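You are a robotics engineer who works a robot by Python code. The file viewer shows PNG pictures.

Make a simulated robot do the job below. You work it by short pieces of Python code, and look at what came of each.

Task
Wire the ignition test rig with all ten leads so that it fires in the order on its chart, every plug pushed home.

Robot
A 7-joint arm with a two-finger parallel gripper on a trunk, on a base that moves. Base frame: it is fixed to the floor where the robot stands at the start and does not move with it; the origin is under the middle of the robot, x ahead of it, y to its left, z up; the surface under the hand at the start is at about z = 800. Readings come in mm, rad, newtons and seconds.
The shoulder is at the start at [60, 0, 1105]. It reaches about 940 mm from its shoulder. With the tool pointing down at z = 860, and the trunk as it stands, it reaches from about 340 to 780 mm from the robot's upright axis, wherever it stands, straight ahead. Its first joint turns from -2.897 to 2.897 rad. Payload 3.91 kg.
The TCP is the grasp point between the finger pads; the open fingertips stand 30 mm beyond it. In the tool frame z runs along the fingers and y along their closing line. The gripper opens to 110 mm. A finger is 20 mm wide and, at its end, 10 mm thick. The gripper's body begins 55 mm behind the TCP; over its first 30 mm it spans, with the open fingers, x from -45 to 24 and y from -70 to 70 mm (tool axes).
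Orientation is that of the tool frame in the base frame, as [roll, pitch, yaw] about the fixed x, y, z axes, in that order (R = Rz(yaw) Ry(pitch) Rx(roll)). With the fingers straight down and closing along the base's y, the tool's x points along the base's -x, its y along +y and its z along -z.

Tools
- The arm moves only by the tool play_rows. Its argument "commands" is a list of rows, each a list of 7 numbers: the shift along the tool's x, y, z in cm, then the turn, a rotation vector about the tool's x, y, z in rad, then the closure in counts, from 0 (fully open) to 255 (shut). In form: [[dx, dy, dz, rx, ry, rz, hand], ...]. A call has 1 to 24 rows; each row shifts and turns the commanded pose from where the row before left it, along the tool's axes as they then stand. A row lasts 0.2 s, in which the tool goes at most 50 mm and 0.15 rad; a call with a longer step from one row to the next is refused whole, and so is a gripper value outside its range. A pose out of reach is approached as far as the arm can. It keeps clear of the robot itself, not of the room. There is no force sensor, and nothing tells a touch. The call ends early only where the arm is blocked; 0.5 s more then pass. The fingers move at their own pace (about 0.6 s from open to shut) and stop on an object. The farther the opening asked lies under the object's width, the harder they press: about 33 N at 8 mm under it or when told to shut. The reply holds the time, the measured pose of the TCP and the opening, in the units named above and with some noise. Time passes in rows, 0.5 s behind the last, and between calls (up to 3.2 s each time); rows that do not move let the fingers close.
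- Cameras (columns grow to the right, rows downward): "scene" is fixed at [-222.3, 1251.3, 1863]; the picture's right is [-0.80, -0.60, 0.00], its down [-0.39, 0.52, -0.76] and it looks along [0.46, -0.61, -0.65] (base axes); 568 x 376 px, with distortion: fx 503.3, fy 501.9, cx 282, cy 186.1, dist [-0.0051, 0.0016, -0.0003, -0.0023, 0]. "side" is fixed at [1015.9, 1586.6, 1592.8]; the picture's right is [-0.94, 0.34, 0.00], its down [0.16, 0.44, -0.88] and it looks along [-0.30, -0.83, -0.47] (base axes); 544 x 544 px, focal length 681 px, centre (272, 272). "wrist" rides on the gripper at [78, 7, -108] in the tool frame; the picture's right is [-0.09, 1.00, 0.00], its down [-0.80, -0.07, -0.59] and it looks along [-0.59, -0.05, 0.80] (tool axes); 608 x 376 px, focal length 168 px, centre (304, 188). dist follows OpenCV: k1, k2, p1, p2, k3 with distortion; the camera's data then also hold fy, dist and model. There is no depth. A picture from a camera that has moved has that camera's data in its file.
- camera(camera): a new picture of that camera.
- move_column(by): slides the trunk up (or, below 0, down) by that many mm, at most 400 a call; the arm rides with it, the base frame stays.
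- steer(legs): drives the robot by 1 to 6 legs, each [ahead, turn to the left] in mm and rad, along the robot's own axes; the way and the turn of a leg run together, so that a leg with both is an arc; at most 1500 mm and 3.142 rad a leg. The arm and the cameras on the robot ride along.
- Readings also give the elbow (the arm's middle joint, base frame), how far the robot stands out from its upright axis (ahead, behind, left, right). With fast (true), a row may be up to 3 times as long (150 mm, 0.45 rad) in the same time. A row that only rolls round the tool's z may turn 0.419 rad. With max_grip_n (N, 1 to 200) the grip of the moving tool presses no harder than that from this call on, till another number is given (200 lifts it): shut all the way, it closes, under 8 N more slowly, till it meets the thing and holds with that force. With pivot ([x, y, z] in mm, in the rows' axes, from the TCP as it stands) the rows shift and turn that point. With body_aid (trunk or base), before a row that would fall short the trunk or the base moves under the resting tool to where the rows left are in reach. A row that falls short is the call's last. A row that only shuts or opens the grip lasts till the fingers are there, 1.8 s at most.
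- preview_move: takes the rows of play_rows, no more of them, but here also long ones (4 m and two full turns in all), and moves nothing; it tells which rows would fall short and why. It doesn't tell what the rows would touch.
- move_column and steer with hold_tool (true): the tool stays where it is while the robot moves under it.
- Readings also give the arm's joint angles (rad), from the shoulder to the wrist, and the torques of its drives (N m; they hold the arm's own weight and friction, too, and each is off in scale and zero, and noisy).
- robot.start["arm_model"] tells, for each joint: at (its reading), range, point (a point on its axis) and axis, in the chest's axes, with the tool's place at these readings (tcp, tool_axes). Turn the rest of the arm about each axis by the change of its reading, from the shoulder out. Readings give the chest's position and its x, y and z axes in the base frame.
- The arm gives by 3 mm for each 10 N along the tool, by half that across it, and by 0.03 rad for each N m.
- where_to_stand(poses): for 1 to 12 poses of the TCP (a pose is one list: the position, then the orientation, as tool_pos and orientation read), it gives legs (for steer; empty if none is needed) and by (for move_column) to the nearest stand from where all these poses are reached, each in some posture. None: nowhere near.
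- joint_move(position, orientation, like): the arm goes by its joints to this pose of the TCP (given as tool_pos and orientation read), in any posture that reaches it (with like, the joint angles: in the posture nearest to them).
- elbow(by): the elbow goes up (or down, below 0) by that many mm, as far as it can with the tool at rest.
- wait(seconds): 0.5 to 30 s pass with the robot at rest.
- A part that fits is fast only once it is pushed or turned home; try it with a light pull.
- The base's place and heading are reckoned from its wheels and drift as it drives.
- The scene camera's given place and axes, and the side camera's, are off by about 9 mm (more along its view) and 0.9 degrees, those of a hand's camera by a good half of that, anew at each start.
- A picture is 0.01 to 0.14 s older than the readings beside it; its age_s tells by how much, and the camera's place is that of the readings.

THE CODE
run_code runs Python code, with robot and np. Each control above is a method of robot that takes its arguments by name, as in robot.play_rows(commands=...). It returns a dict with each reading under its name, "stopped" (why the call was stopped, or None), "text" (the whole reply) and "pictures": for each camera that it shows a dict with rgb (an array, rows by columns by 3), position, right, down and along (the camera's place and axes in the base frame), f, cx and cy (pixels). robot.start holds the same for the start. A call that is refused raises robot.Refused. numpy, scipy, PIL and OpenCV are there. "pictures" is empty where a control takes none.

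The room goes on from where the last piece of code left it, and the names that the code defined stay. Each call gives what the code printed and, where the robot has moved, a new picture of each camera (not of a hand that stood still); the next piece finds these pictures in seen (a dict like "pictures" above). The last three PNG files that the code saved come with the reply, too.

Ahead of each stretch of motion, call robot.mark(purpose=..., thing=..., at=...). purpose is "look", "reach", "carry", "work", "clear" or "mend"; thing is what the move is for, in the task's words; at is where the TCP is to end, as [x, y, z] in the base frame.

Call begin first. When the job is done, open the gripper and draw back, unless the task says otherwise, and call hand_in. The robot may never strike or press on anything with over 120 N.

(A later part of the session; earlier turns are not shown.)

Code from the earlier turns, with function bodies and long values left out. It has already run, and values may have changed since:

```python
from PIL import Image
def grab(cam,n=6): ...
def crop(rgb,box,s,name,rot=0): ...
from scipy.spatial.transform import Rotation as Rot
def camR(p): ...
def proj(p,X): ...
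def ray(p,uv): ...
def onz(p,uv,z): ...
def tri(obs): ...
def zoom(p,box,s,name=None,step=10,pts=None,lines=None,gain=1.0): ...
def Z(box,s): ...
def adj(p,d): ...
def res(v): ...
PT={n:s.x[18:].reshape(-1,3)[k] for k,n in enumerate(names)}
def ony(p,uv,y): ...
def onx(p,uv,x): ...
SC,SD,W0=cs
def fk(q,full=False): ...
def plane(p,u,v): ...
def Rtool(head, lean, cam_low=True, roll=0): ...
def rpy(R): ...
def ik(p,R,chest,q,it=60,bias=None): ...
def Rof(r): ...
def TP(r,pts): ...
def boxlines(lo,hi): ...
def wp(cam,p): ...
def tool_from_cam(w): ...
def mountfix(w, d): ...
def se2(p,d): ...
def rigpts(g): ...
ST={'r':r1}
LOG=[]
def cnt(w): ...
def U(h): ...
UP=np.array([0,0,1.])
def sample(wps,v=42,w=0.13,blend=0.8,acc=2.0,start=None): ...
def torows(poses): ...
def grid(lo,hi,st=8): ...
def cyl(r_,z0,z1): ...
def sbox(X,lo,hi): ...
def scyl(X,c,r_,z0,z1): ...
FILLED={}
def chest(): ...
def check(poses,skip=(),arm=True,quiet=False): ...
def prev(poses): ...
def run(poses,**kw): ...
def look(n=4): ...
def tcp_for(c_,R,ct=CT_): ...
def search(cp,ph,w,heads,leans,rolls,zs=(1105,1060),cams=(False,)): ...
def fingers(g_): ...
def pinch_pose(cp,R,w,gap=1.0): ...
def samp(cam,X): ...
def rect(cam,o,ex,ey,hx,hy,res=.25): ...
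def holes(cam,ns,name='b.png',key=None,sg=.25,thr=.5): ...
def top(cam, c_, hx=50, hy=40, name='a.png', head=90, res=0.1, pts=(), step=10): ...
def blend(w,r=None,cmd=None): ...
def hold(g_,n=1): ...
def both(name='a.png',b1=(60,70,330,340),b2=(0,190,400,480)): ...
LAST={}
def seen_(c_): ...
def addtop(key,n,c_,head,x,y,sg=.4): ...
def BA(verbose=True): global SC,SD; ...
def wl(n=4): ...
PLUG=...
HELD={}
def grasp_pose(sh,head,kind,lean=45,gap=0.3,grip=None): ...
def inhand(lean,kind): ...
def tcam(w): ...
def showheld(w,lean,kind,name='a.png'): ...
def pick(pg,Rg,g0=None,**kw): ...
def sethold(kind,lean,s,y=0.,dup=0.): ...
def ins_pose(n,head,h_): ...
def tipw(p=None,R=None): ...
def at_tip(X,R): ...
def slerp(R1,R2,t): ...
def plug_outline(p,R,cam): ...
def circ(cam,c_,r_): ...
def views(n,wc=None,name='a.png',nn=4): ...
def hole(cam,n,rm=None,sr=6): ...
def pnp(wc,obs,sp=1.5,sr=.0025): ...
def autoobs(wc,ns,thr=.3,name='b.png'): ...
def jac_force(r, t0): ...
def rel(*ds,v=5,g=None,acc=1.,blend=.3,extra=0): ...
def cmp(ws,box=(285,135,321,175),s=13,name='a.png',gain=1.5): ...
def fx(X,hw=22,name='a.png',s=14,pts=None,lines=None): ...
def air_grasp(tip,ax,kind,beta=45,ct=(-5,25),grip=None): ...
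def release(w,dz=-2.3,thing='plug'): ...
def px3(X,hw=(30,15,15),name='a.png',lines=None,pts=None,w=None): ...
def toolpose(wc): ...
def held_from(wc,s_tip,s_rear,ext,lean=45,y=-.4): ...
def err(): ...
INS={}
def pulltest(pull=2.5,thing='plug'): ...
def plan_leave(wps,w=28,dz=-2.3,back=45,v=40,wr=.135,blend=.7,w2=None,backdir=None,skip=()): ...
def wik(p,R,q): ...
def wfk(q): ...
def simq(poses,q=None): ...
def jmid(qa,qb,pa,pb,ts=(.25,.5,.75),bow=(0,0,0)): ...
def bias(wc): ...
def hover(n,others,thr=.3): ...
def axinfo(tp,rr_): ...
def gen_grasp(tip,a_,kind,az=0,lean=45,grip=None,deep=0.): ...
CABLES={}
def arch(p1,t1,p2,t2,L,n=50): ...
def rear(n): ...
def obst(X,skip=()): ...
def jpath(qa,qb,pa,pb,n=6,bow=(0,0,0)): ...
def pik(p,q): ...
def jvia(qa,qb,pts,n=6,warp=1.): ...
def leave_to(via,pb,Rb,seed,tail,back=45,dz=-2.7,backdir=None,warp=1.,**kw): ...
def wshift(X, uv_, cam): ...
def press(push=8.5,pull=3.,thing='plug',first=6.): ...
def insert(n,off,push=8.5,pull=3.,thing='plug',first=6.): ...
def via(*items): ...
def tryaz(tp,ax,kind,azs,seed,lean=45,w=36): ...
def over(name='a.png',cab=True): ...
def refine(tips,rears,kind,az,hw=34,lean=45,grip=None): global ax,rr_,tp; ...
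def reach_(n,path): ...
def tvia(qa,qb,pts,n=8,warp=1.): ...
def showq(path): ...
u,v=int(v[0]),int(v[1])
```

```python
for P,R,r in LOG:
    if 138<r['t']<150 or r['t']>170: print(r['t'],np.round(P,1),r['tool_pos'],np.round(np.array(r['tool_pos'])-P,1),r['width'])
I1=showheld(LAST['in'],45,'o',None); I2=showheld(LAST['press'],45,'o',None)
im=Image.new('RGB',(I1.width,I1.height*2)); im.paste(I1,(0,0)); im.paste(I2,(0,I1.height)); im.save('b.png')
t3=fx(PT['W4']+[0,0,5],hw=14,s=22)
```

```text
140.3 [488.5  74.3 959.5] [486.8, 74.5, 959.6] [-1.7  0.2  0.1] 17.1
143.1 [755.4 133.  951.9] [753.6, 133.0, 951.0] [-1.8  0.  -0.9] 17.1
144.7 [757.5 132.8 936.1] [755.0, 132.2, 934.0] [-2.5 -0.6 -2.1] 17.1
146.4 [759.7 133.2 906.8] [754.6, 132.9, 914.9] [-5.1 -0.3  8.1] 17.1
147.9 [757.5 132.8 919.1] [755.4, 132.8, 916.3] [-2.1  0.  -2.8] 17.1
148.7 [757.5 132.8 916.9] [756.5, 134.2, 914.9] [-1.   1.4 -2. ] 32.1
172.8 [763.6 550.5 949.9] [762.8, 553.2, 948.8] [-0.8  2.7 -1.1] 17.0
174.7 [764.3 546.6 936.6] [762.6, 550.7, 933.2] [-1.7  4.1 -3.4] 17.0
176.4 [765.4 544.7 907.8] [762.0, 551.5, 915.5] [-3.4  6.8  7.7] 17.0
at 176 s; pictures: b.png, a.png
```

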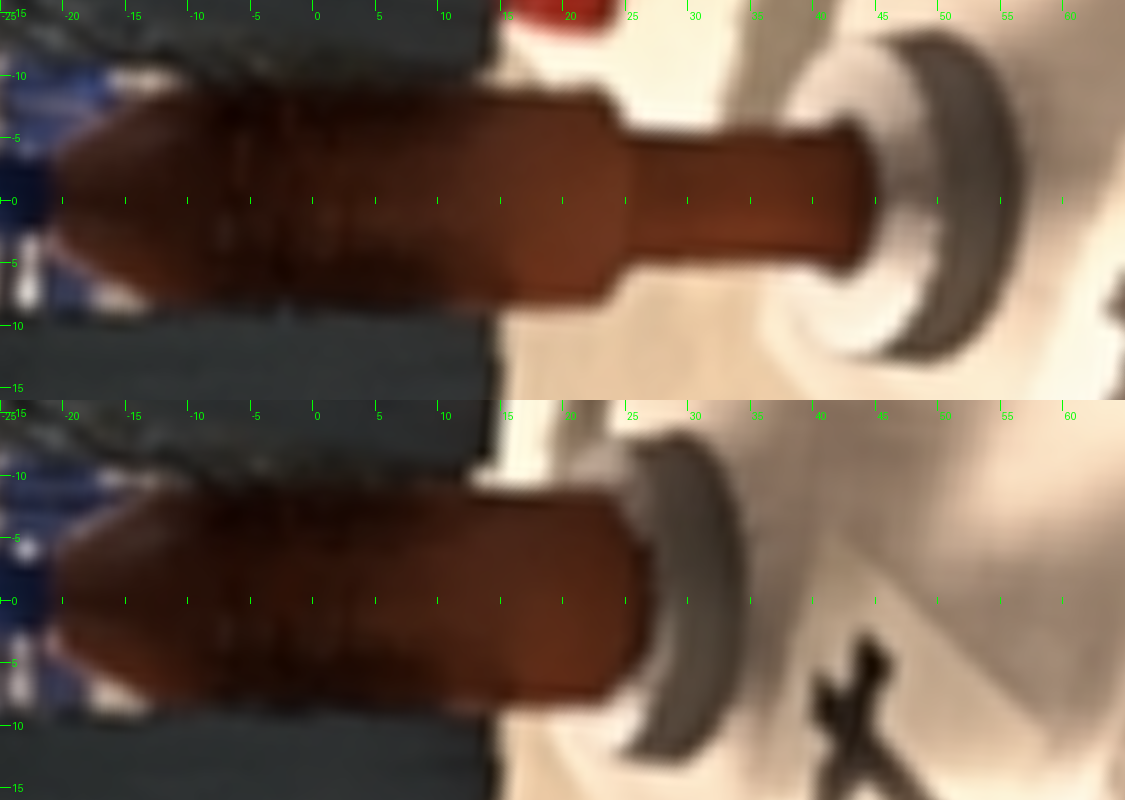

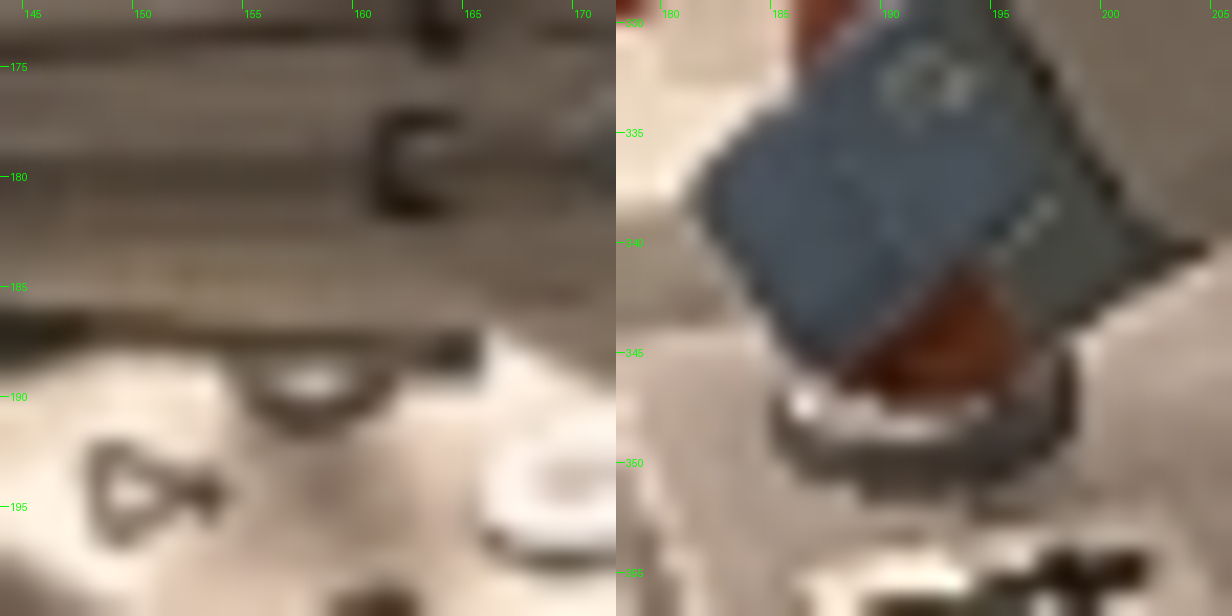

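```python
_run_old=run
def run(poses,tol=16,**kw):
    n=int(np.ceil(len(poses)/24)); m=int(np.ceil(len(poses)/n))
    for i in range(0,len(poses),m):
        ch_=poses[i:i+m]; r=robot.play_rows(commands=torows(ch_),**kw)
        ST['P'],ST['R'],ST['g']=ch_[-1]; ST['r']=r; LOG.append((ST['P'].copy(),ST['R'].copy(),{k:v for k,v in r.items() if k!='pictures'}))
        ep=np.array(r['tool_pos'])-ST['P']; er=Rot.from_matrix(Rof(r)@ST['R'].T).as_rotvec()
        if r['stopped'] or np.linalg.norm(ep)>tol:
            print('!!',r['stopped'],r['text']); return False
    print('t',r['t'],'cmd',ST['P'],'err',ep,(er*57.3),'w',r['width'],'q',r['joint angles'],'chest z',r['chest position'][2],'elbow',r['elbow']); return True
robot.mark(purpose="work",thing="press orange plug in well 4 home",at=[763,551,914])
run(rel([-.3,.8,-3.2],v=4,extra=1)); print(ST['r']['tool_pos'],'force',jac_force(ST['r'],INS['t0'])); LAST['press2']=wl(5)
I1=showheld(LAST['press'],45,'o',None); I2=showheld(LAST['press2'],45,'o',None)
im=Image.new('RGB',(I1.width,I1.height*2)); im.paste(I1,(0,0)); im.paste(I2,(0,I1.height)); im.save('b.png')
```

```text
t 177.1 cmd [765.07 545.55 904.6 ] err [-3.07  6.05 10.7 ] [-0.75 -0.6   0.18] w 17.0 q [-1.016, 1.356, -1.009, 1.089, 0.211, 1.018, 1.569] chest z 1104.1 elbow [363.7, 606.4, 1165.3]
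[762.0, 551.6, 915.3] force [-1.97  5.45 23.54]
at 177 s; pictures: scene, wrist, side, b.png
```

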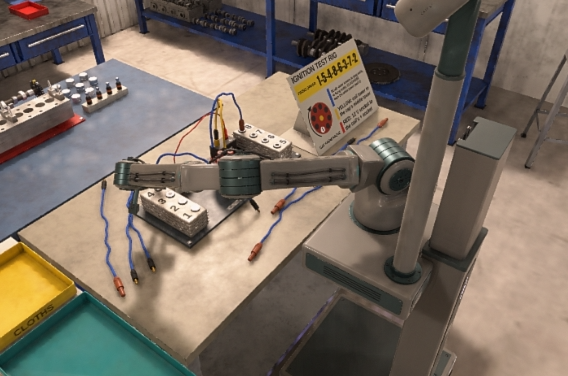

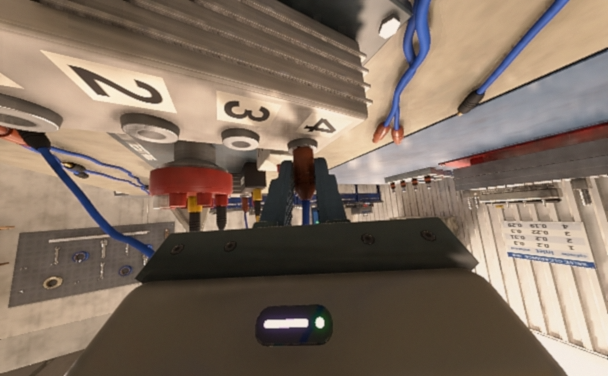

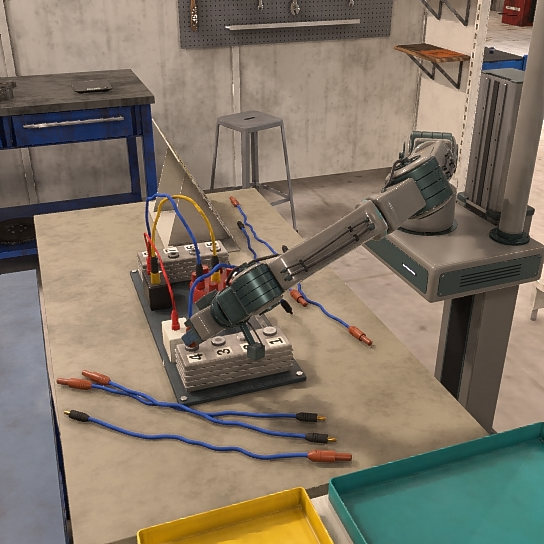

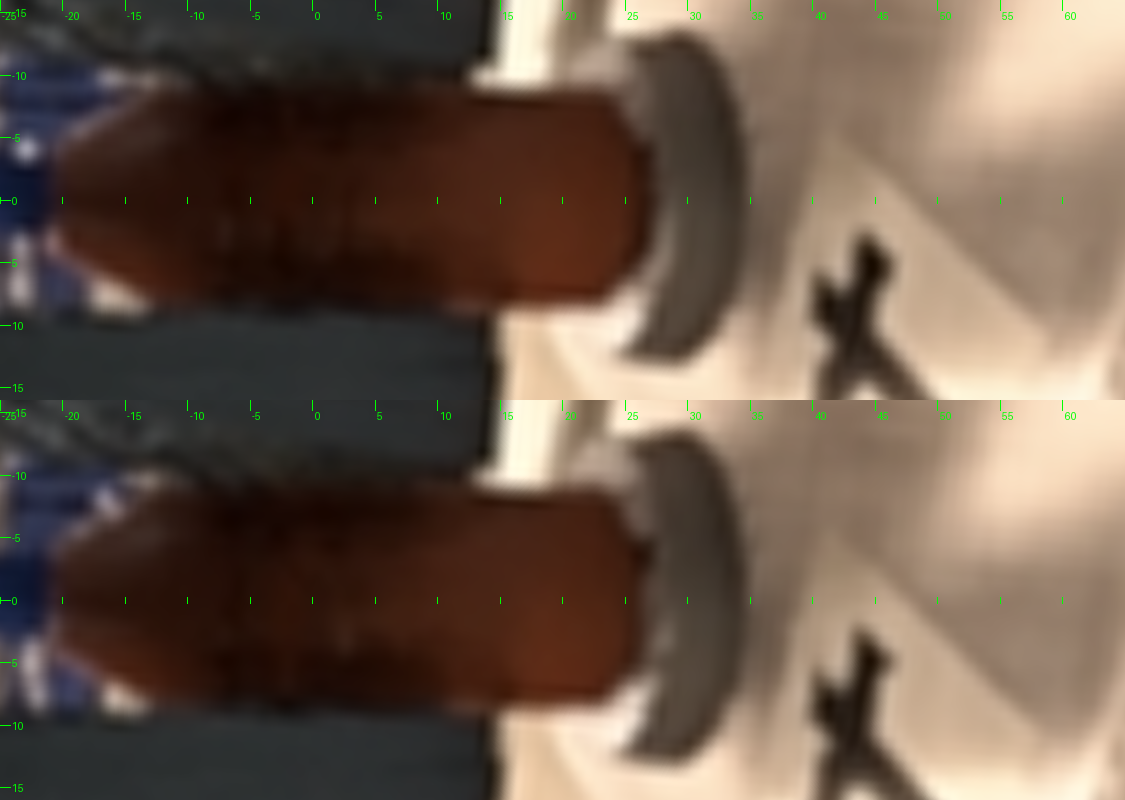

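```python
INS['push']=5.; LAST['press']=LAST['press2']; pulltest(2.5,"orange plug in well 4")
```

```text
t 178.4 cmd [764.45 546.63 919.2 ] err [-0.35  3.17 -4.9 ] [ 0.17 -0.02  0.08] w 17.0 q [-1.016, 1.339, -1.0, 1.107, 0.216, 1.011, 1.557] chest z 1103.3 elbow [363.4, 605.3, 1167.7]
pull: hand rose -1.0 give -3.5 force [ 1.33  4.78 -5.19]
at 178 s; pictures: scene, wrist, side, a.png
```

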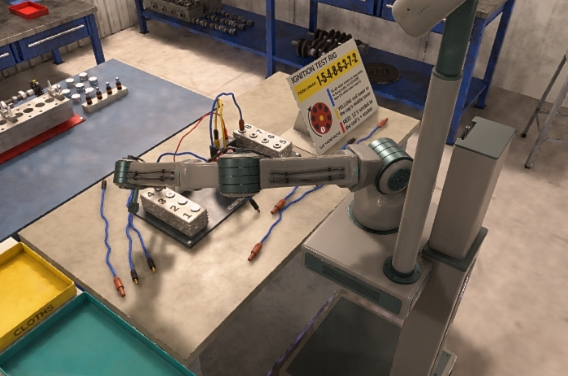

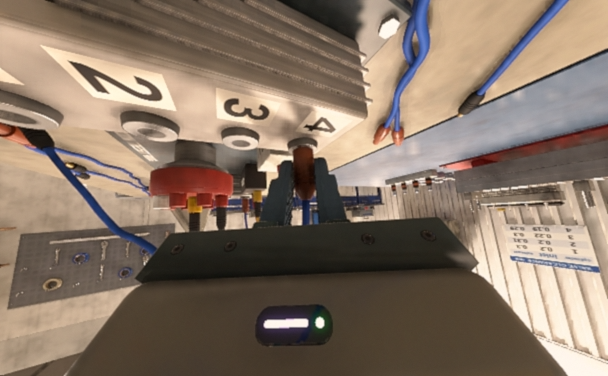

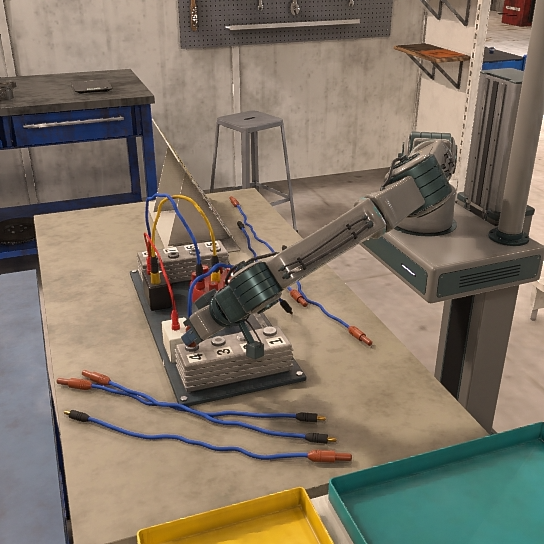

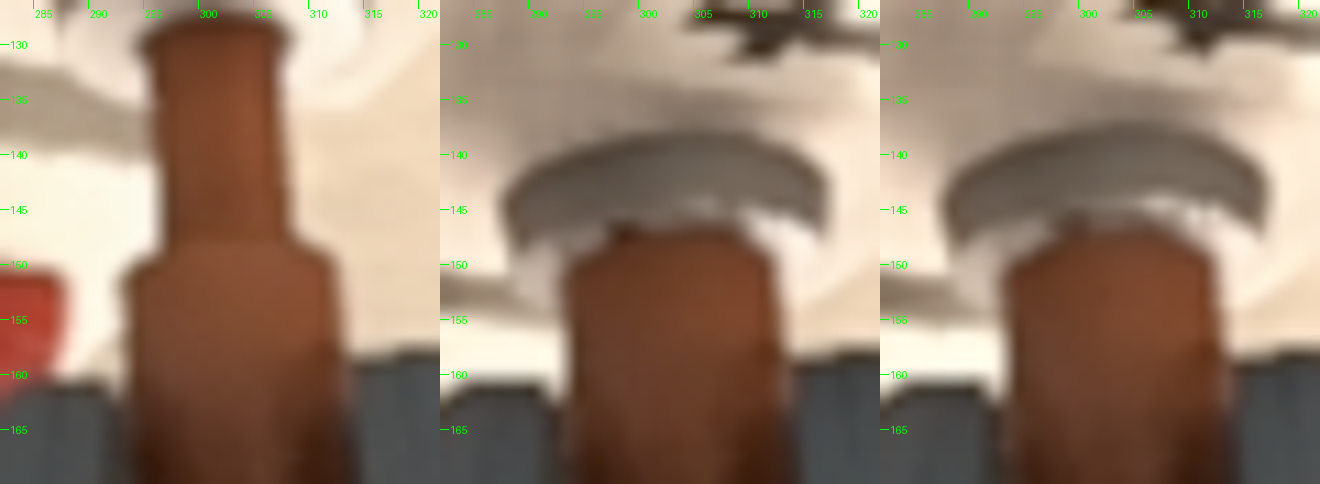

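```python
FILLED['W4']=(9,45)
X,e_=tri([(SC,(253.5,205.5)),(SD,(287,307))]); print(X,e_); t3=fx(X,hw=18,s=18)
```

```text
[523.66 382.05 827.39] [array([-0.,  0.]), array([-0., -0.])]
at 178 s; pictures: a.png
```

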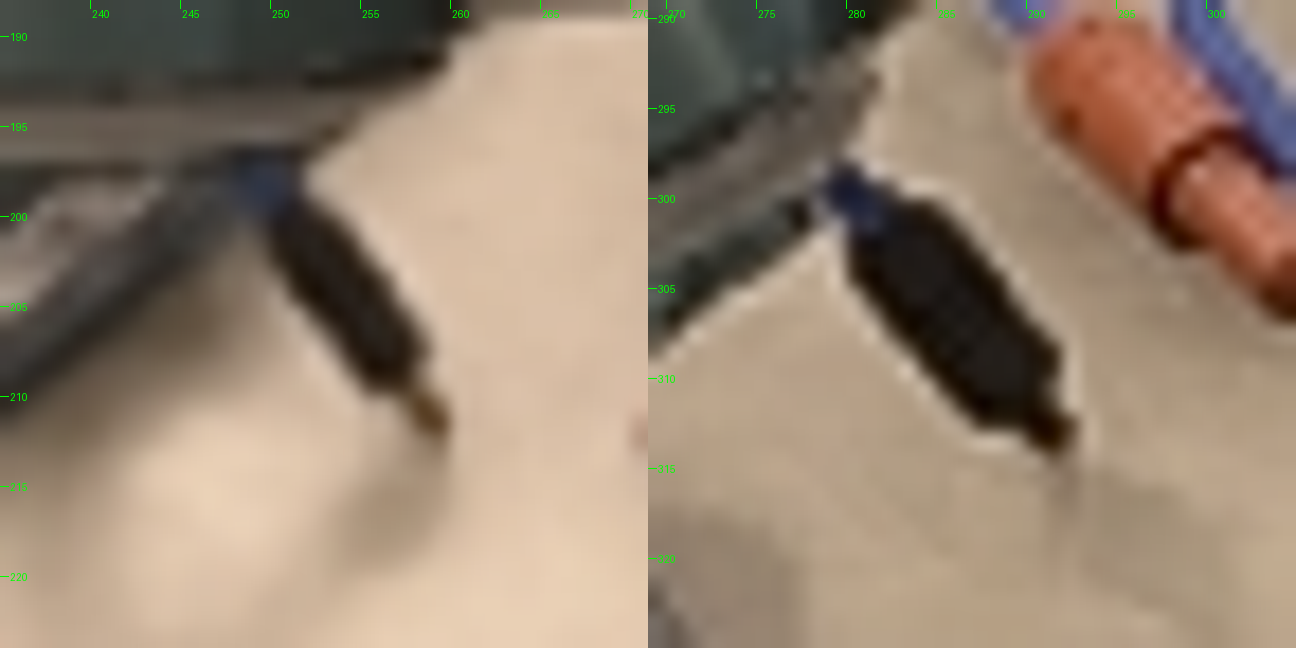

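```python
tp=t3((440,432),(1058,440)); rr_=t3((283,208),(877,218)); ax=axinfo(tp,rr_)
CABLES['loose']=arch(rear('W4'),UP,rr_,-ax,395); print(CABLES['loose'][::7].round())
tryaz(tp,ax,'k',[-40,-20,0,20,40],[0,.3,0,2.3,0,.5,0]); over('a.png')
for h in (-25,-15,-5,5):
    sethold('k',45,34.4,-.4); p,R=ins_pose('T2',h,-15); print(h,check([(p,R,cnt(26))],skip=('T2','loose'),arm=False,quiet=True)[:5],wik(p,R,np.array([0,.5,0,1.8,0,.3,0]))[0])
```

```text
[508.27 373.01 802.29] 0.1
[535.63 380.02 843.83] 0.1
len 50.2 head -165.6 pitch 55.8
[[773. 533. 921.]
 [764. 526. 974.]
 [741. 507. 998.]
 [707. 480. 998.]
 [665. 450. 979.]
 [620. 420. 944.]
 [576. 395. 898.]
 [536. 380. 844.]]
-40 z [ 0.16 -0.43 -0.89] wrist [ 486.  477. 1034.] 390.0 [-0.94  0.8  -0.56  2.24 -0.28  0.29  1.11] 0.0 [('fing-table', 11.6), ('fing-plate', 28.1), ('body-blockL', 68.9), ('body-table', 72.8)]
-20 z [ 0.21 -0.2  -0.96] wrist [ 475.  423. 1051.] 355.0 [-0.7   0.67 -0.42  2.35 -0.21  0.05  0.64] 0.0 [('fing-table', 17.0), ('fing-plate', 36.3), ('body-cap', 72.1), ('body-T0', 76.4)]
0 z [ 0.18  0.05 -0.98] wrist [ 481.  366. 1056.] 345.0 [-0.15  0.6   0.02  2.38 -0.05 -0.03 -0.01] 0.0 [('fing-table', 22.6), ('fing-plate', 32.9), ('body-cap', 60.3), ('body-T0', 65.7)]
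20 z [ 0.09  0.27 -0.96] wrist [ 503.  313. 1051.] 361.0 [ 0.37  0.68  0.43  2.33  0.14  0.09 -0.68] 0.0 [('fing-table', 17.0), ('fing-plate', 25.0), ('body-cap', 47.1), ('body-T0', 54.2)]
40 z [-0.06  0.45 -0.89] wrist [ 539.  271. 1034.] 400.0 [ 0.59  0.81  0.57  2.2   0.18  0.35 -1.09] 0.0 [('fing-table', 11.6), ('fing-plate', 20.0), ('body-cap', 28.1), ('body-T7', 36.6)]
-25 [(('fing', 'TC'), (11.1, 0)), (('fing', 'plugTC'), (11.8, 0)), (('fing', 'T1'), (13.0, 0)), (('fing', 'plugT3'), (15.8, 0)), (('fing', '~yel'), (16.5, 0))] [-1.03  0.81 -0.86  2.15  0.33 -0.12  0.63]
-15 [(('fing', 'plugTC'), (7.4, 0)), (('fing', 'TC'), (10.0, 0)), (('fing', '~yel'), (12.3, 0)), (('fing', 'plugT3'), (13.4, 0)), (('fing', 'T1'), (14.7, 0))] [-0.83  0.68 -0.67  2.21  0.27 -0.28  0.42]
-5 [(('fing', 'plugTC'), (4.7, 0)), (('fing', 'TC'), (8.6, 0)), (('fing', '~yel'), (8.8, 0)), (('fing', 'plugT3'), (10.3, 0)), (('fing', 'T1'), (16.7, 0))] [-0.56  0.59 -0.41  2.25  0.17 -0.4   0.23]
5 [(('fing', 'plugTC'), (1.9, 0)), (('fing', '~yel'), (5.8, 0)), (('fing', 'plugT3'), (6.4, 0)), (('fing', 'TC'), (8.0, 0)), (('body', '~yel'), (15.1, 0))] [-0.19  0.54 -0.08  2.27  0.05 -0.45  0.03]
at 178 s; pictures: a.png
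```

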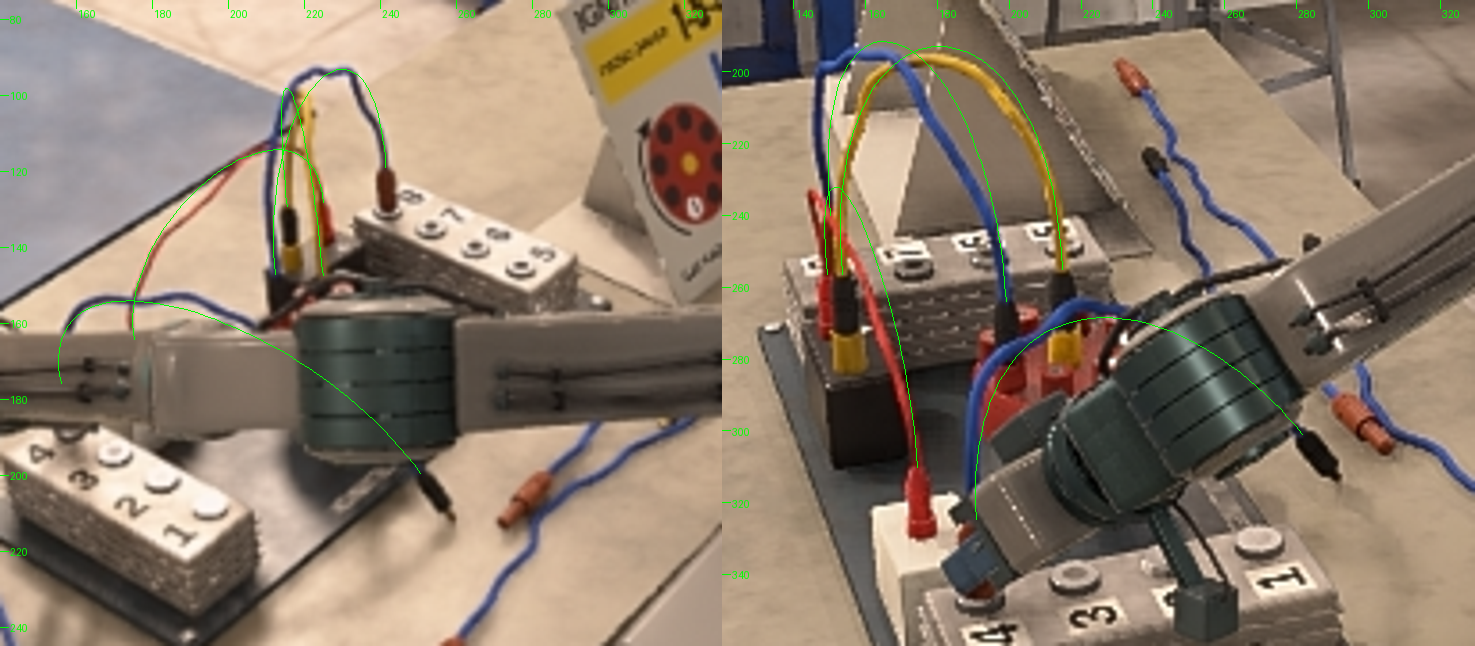

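```python
AZ=-22; pg,Rg=gen_grasp(tp,ax,'k',AZ); pre=pg-Rg[:,2]*34; print(pg,pre)
pb=pre-Rg[:,2]*30+[-12,10,0]
path=leave_to([(640,585,985),(545,490,965)],pb,Rg,[-.7,.6,-.42,2.35,-.2,.1,.65],[(pre,Rg,.5)],w=32,w2=36,dz=-2.6)
```

```text
[517.42 383.51 853.92] [510.42 391.01 886.33]
qa [-1.06  1.28 -1.02  1.1   0.2   1.09  1.55] qb [-0.92  0.5  -0.54  2.39 -0.2   0.23  0.71] 0.1
15 rows; nearest [(('fing', 'plugW4'), (6.3, 0)), (('fing', '~loose'), (11.6, 1)), (('fing', 'W4'), (17.3, 0)), (('fing', 'W3'), (21.1, 0)), (('fing', 'blockL'), (21.7, 0)), (('body', '~loose'), (27.8, 0))]
 q end [-0.85  0.6  -0.54  2.36  0.05  0.15  0.43  0.05  0.01] 
 min [-1.29  0.54 -1.01  1.11  0.05  0.15  0.43  0.    0.  ] 
 max [-0.85  1.33 -0.54  2.37  0.21  1.05  1.55  0.08  0.01]  max step [0.1  0.11 0.06 0.16 0.02 0.1  0.12]
 after leaving [(('fing', '~loose'), (21.1, 11)), (('fing', 'table'), (48.9, 11)), (('fing', 'plugW4'), (49.0, 0)), (('body', '~loose'), (53.9, 11))]
at 178 s; pictures: none, as the robot has not moved
```

```python
release(32,dz=-2.6,thing="orange plug in well 4")
robot.mark(purpose="reach",thing="black plug of the lead from well 4",at=[round(x) for x in pg])
run(path); t3=px3((tp+rr_)/2,hw=(34,16,14),pts=[tp,rr_])
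```

```text
t 179.2 cmd [764.45 546.63 916.6 ] err [-1.75 -0.13 -1.6 ] [-0.27  0.06  0.08] w 31.9 q [-1.014, 1.342, -1.002, 1.107, 0.213, 1.011, 1.555] chest z 1104.5 elbow [362.3, 605.5, 1170.5]
t 182.6 cmd [510.42 391.01 886.33] err [-0.92  0.39 -2.23] [-0.23 -0.    0.15] w 35.2 q [-0.848, 0.614, -0.534, 2.358, 0.035, 0.141, 0.45] chest z 1104.5 elbow [318.5, 475.5, 1395.0]
at 183 s; pictures: scene, wrist, side, a.png
```

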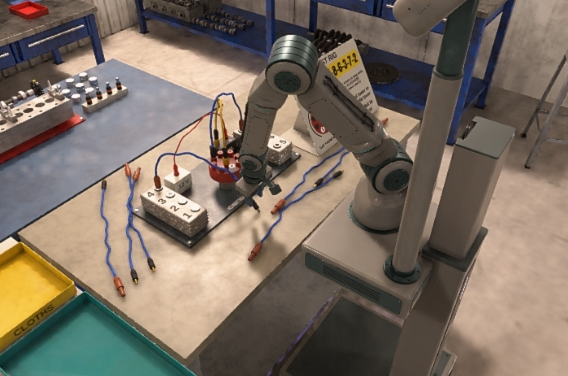

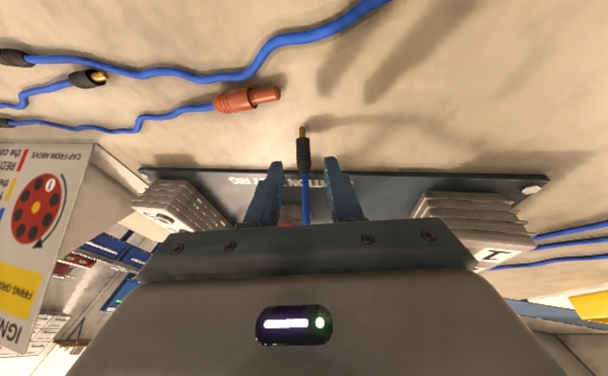

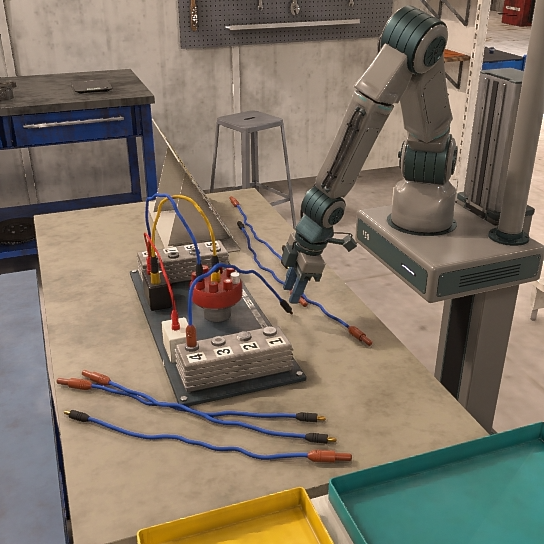

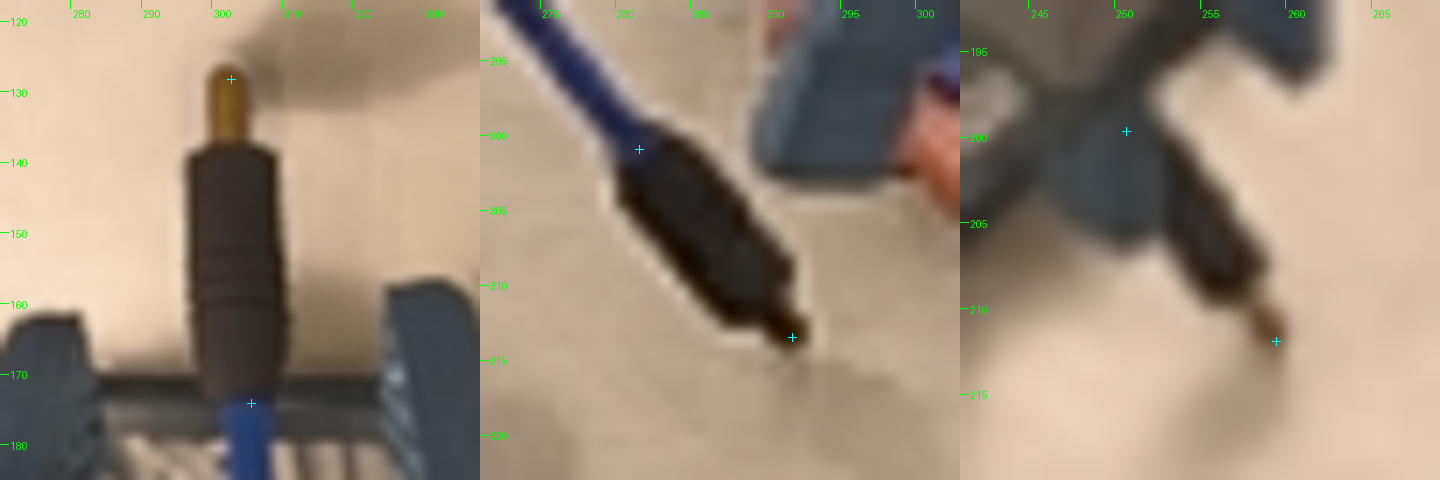

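```python
pg,Rg=refine([(227,70),(796,342),(1276,340)],[(246,403),(636,145)],'k',AZ); print(pg,np.degrees(Rot.from_matrix(Rg@ST['R'].T).as_rotvec()))
del CABLES['loose']
robot.mark(purpose="reach",thing="black plug of the lead from well 4",at=[round(x) for x in pg])
pick(pg,Rg); w=wl(); showheld(w,45,'k')
```

```text
[507.81 372.61 801.65] [array([0.3, 0.7]), array([-0.1, -0.2]), array([0.2, 0.2])]
[535.73 379.06 843.95] [array([-0.1,  0.1]), array([0.1, 0.1])]
len 51.1 head -167.0 pitch 55.9
dd [-0.37 -0.09 -0.2 ] bias [-0.84  0.03 -1.09]
[517.18 382.65 853.46] [ 0.02 -0.1  -1.35]
[(('fing', 'table'), (16.0, 4)), (('fing', 'plate'), (35.0, 4)), (('body', 'cap'), (73.3, 4))]
t 184.3 cmd [517.18 382.65 853.46] err [-0.28 -0.35 -1.56] [-0.2  0.1 -0.1] w 13.7 q [-0.768, 0.709, -0.471, 2.332, 0.058, 0.07, 0.454] chest z 1104.6 elbow [346.9, 485.4, 1371.4]
torque change [ 0.62 -0.48  0.35  0.93 -0.1   0.12 -0.09]
at 184 s; pictures: scene, wrist, side, a.png
```

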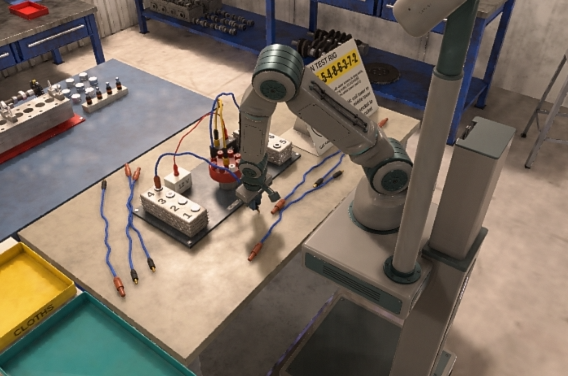

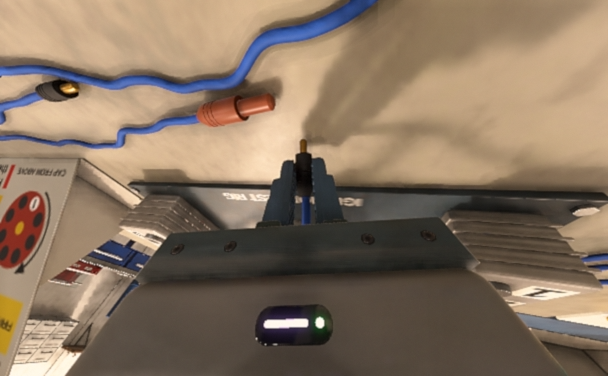

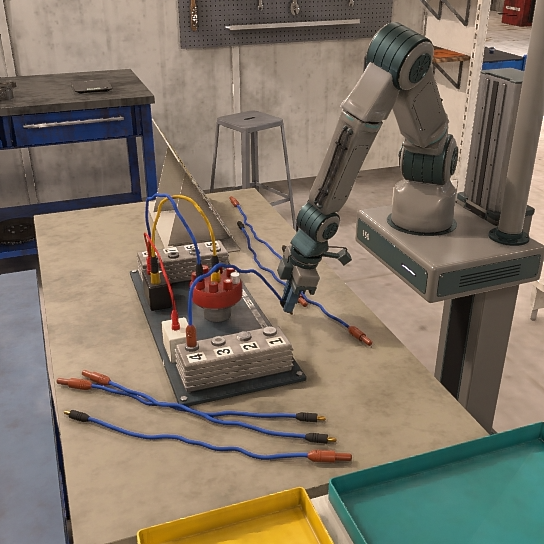

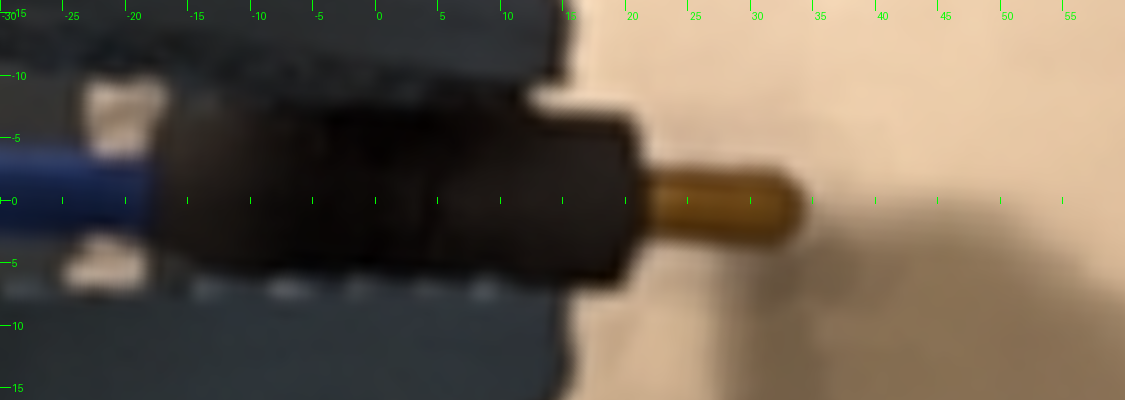

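```python
sethold('k',45,34.2,0.)
p2,R2=ins_pose('T2',-18,9); X0=ST['P']+ST['R']@HELD['tip']; Rs_=ST['R']
path=sample(via((X0+[4,2,35],Rs_),((550,390,905),slerp(Rs_,R2,.5)),((615,395,948),slerp(Rs_,R2,.9)),(PT['T2']+[-22,9,36],R2),(PT['T2']+[0,0,20],R2,.5),(PT['T2']+UP*9,R2,.35)),v=40,w=.135,blend=.7)
w_=check(path,skip=('T2',)); reach_('W4',path)
robot.mark(purpose="carry",thing="black plug of lead 4 to the 3rd tower",at=[round(x) for x in p2])
if w_[0][1][0]>3:
    run(path+path[-1:]); off=hover('T2',['T1','T0','T7']); over('c.png')
```

```text
11 rows; nearest [(('fing', 'plugT3'), (15.1, 10)), (('fing', 'plugTC'), (18.1, 10)), (('fing', '~8'), (18.5, 10)), (('fing', '~yel'), (18.8, 10)), (('fing', 'table'), (27.2, 0)), (('fing', 'TC'), (27.3, 10))]
 q end [-0.98  0.7  -0.84  2.19  0.11 -0.18  0.66  0.02  0.01] 
 min [-1.23  0.54 -0.99  2.19  0.05 -0.18  0.45  0.    0.  ] 
 max [-0.78  0.7  -0.49  2.38  0.13  0.12  0.66  0.03  0.01]  max step [0.14 0.06 0.14 0.05 0.03 0.06 0.06]
[288, 278, 265, 254, 240, 225, 211, 200, 194, 190, 189]
t 187.0 cmd [666.66 379.78 969.55] err [-0.96  0.92 -1.85] [-0.16 -0.29  0.25] w 13.6 q [-0.977, 0.703, -0.834, 2.194, 0.134, -0.188, 0.641] chest z 1104.5 elbow [312.3, 511.3, 1379.1]
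tip est [-0.49  0.76  8.09]
pnp shift [-0.57 -0.33 -1.14  0.    0.02  0.01] sd [0.83 0.88 0.77] res {'T0': (-0.2, -0.1), 'T7': (0.2, 0.1)}
tip off [-1.07  0.44  6.9 ] axis tilt [ 0.24 -0.12]
at 187 s; pictures: scene, wrist, side, a.png, b.png, c.png
```

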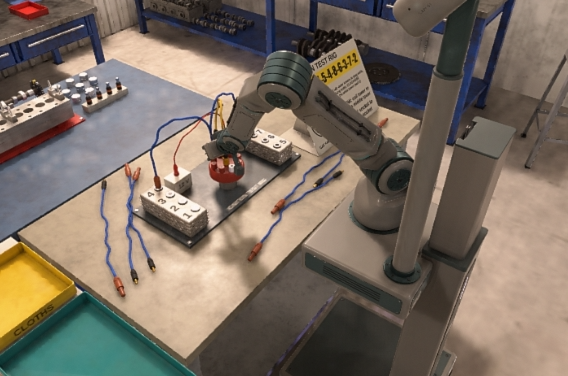

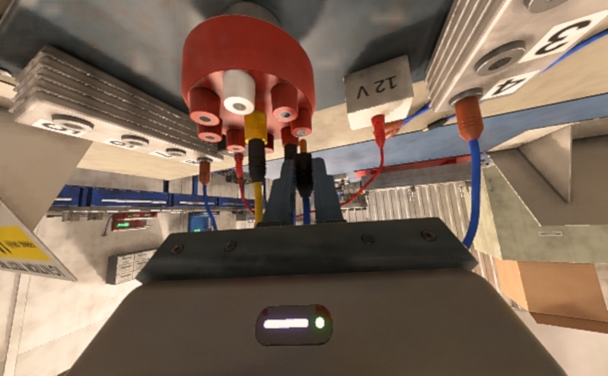

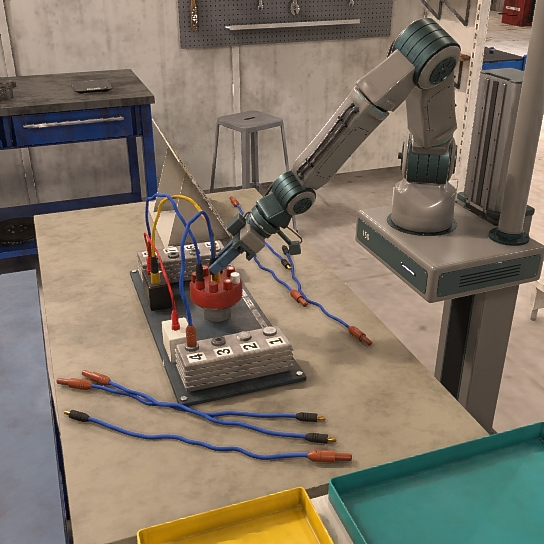

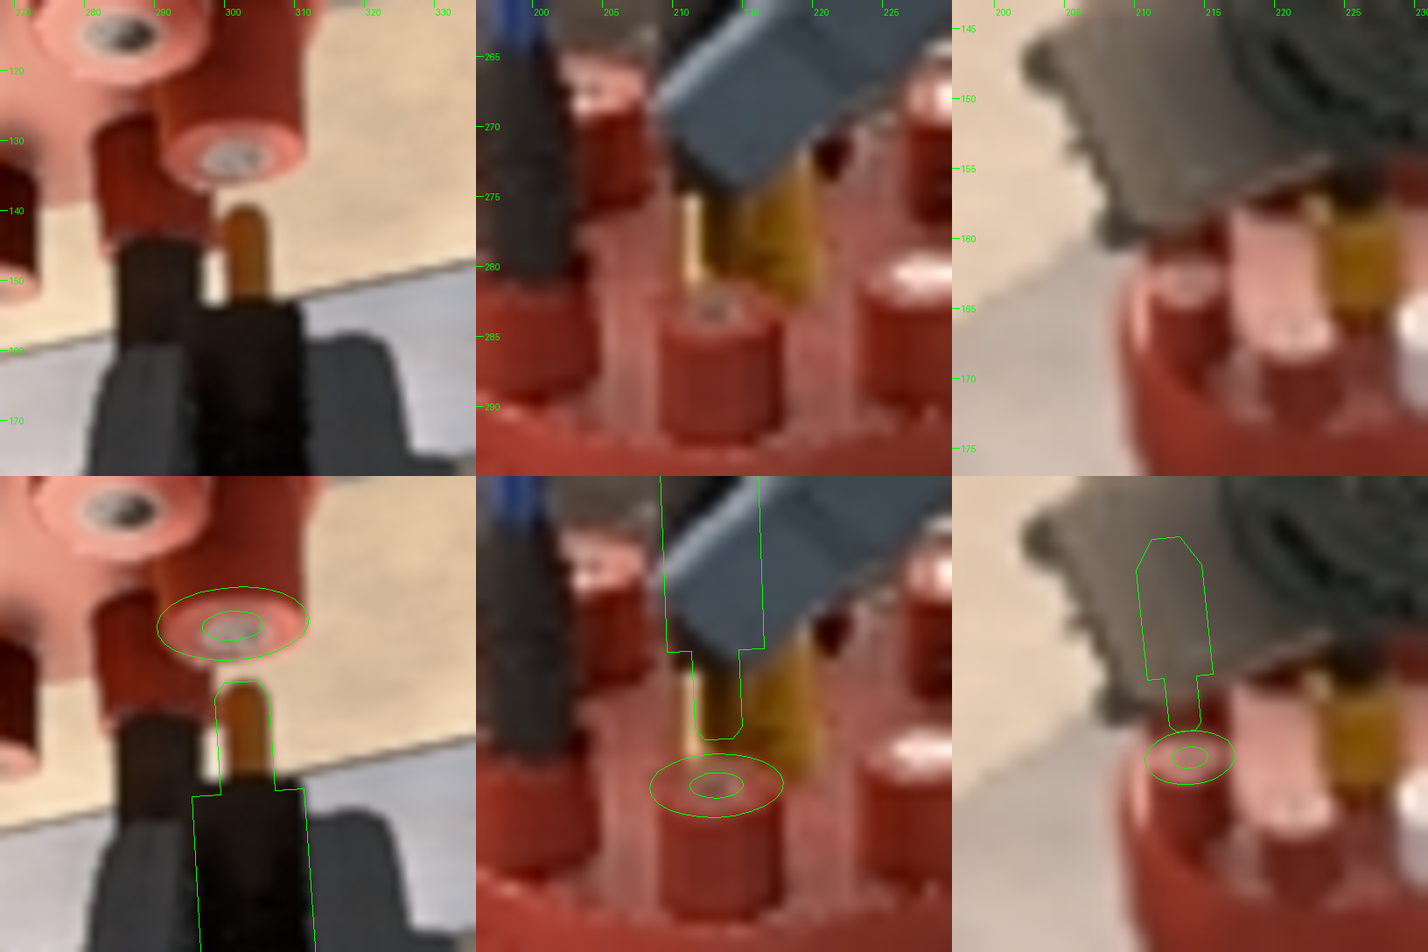

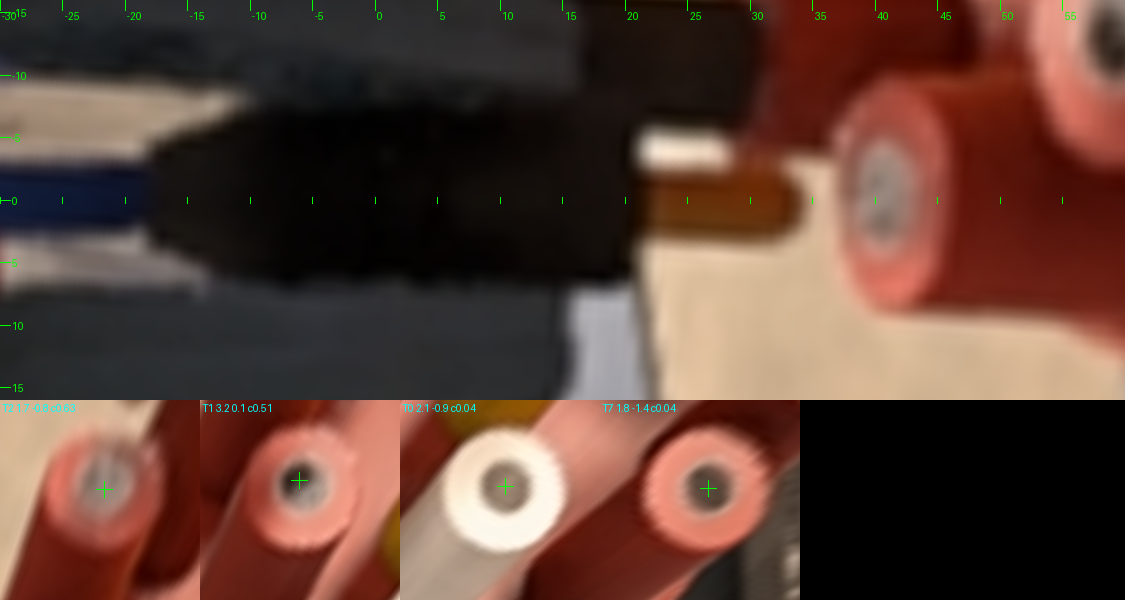

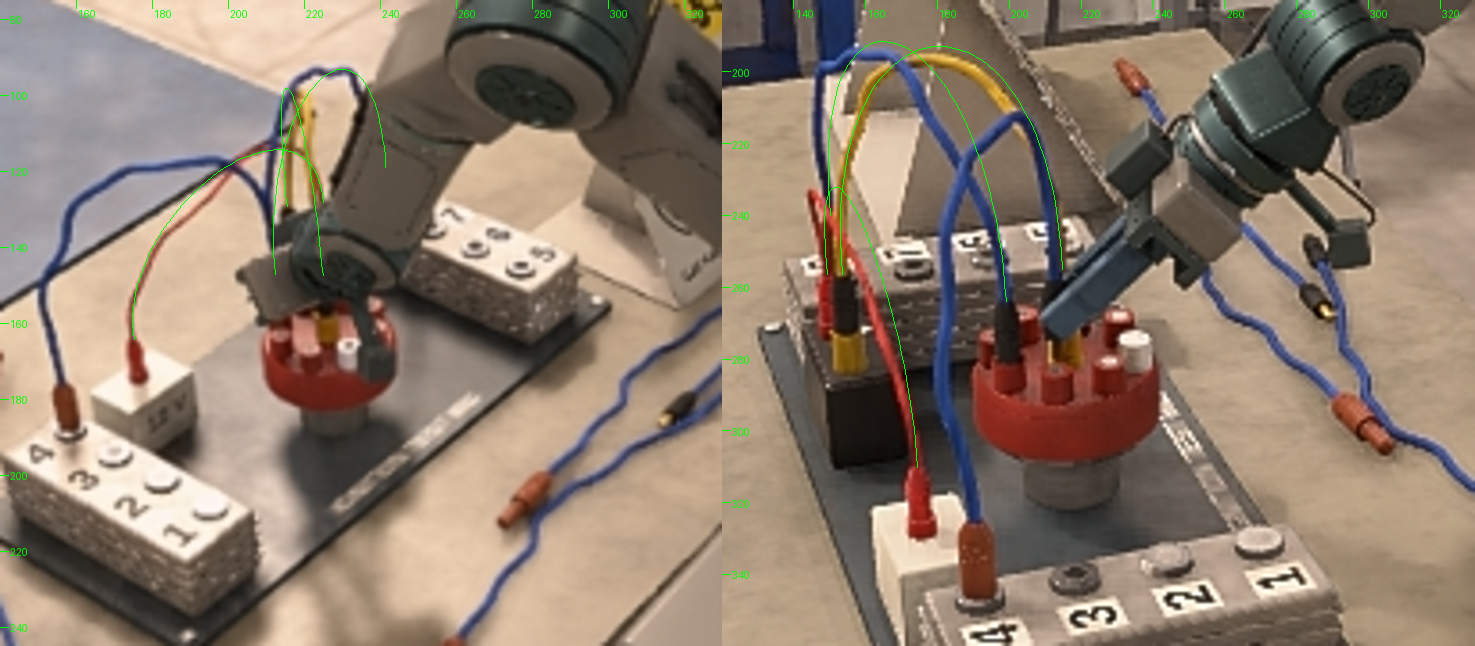

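```python
insert('T2',[-.85,1.1,6.8],push=9,pull=2.3,thing="black plug in the 3rd tower")
```

```text
t 188.3 cmd [667.51 378.68 956.75] err [-2.11  0.92  0.45] [-0.19 -0.39  0.2 ] w 13.6 q [-0.96, 0.73, -0.812, 2.196, 0.141, -0.218, 0.649] chest z 1104.6 elbow [320.3, 510.8, 1369.7]
entered: err change [-1.15  0.    2.3 ] force [ 2.36 -0.3  -0.91]
t 189.7 cmd [669.65 377.98 938.75] err [-3.95  0.92  6.25] [-0.18 -0.88  0.2 ] w 13.6 q [-0.944, 0.761, -0.789, 2.194, 0.15, -0.253, 0.66] chest z 1105.1 elbow [325.8, 516.5, 1362.6]
pressed: give 8.4 force [-0.91  0.64 15.52]
t 190.8 cmd [667.51 378.68 949.45] err [-1.41 -0.08 -3.85] [0.08 0.18 0.34] w 13.6 q [-0.935, 0.744, -0.784, 2.194, 0.141, -0.234, 0.653] chest z 1104.4 elbow [327.1, 508.3, 1367.6]
pull: hand rose 0.6 give -1.7 force [ 2.28  2.21 -7.41]
at 191 s; pictures: scene, wrist, side, a.png
```

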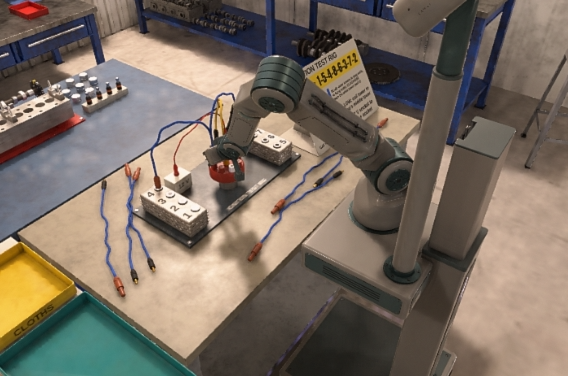

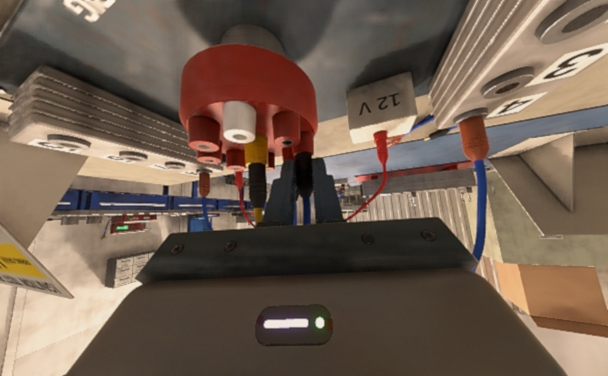

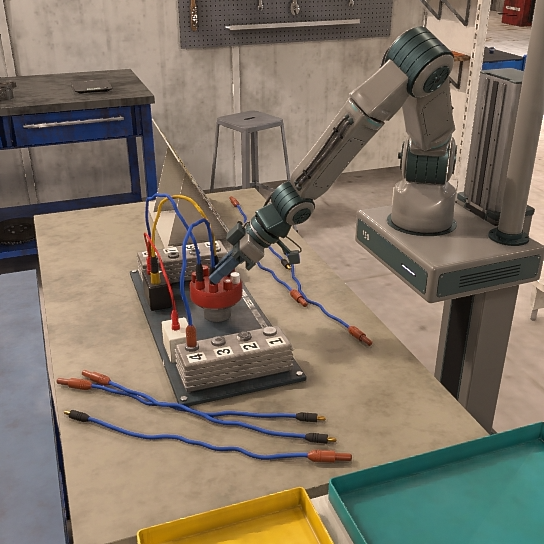

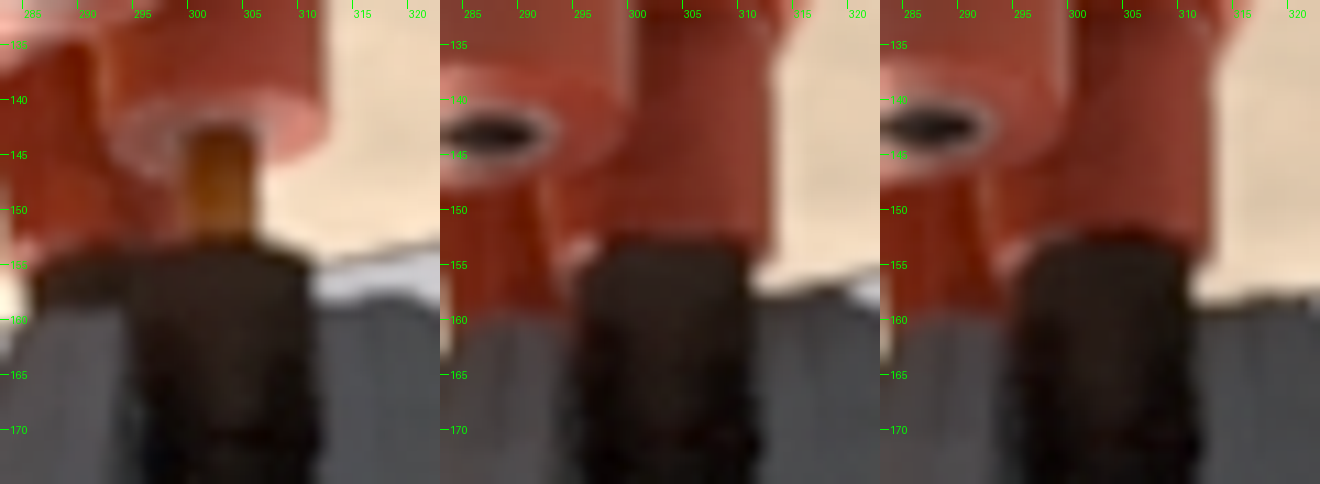

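```python
FILLED['T2']=(7.2,38); CABLES['4']=arch(rear('W4'),UP,rear('T2'),UP,395)
w=LAST['pull']; A=zoom(w,(445,95,505,170),8,gain=1.3); B=zoom(w,(189,160,219,198),15.8,gain=1.3); im=Image.new('RGB',(A.width+B.width,A.height)); im.paste(A,(0,0)); im.paste(B,(A.width,0)); im.save('b.png')
X,e_=tri([(SC,(119,286)),(SD,(329,456))]); print(X); t3=fx(X,hw=30,s=12); over('c.png')
```

```text
[618.38 827.98 810.58]
at 191 s; pictures: b.png, a.png, c.png
```

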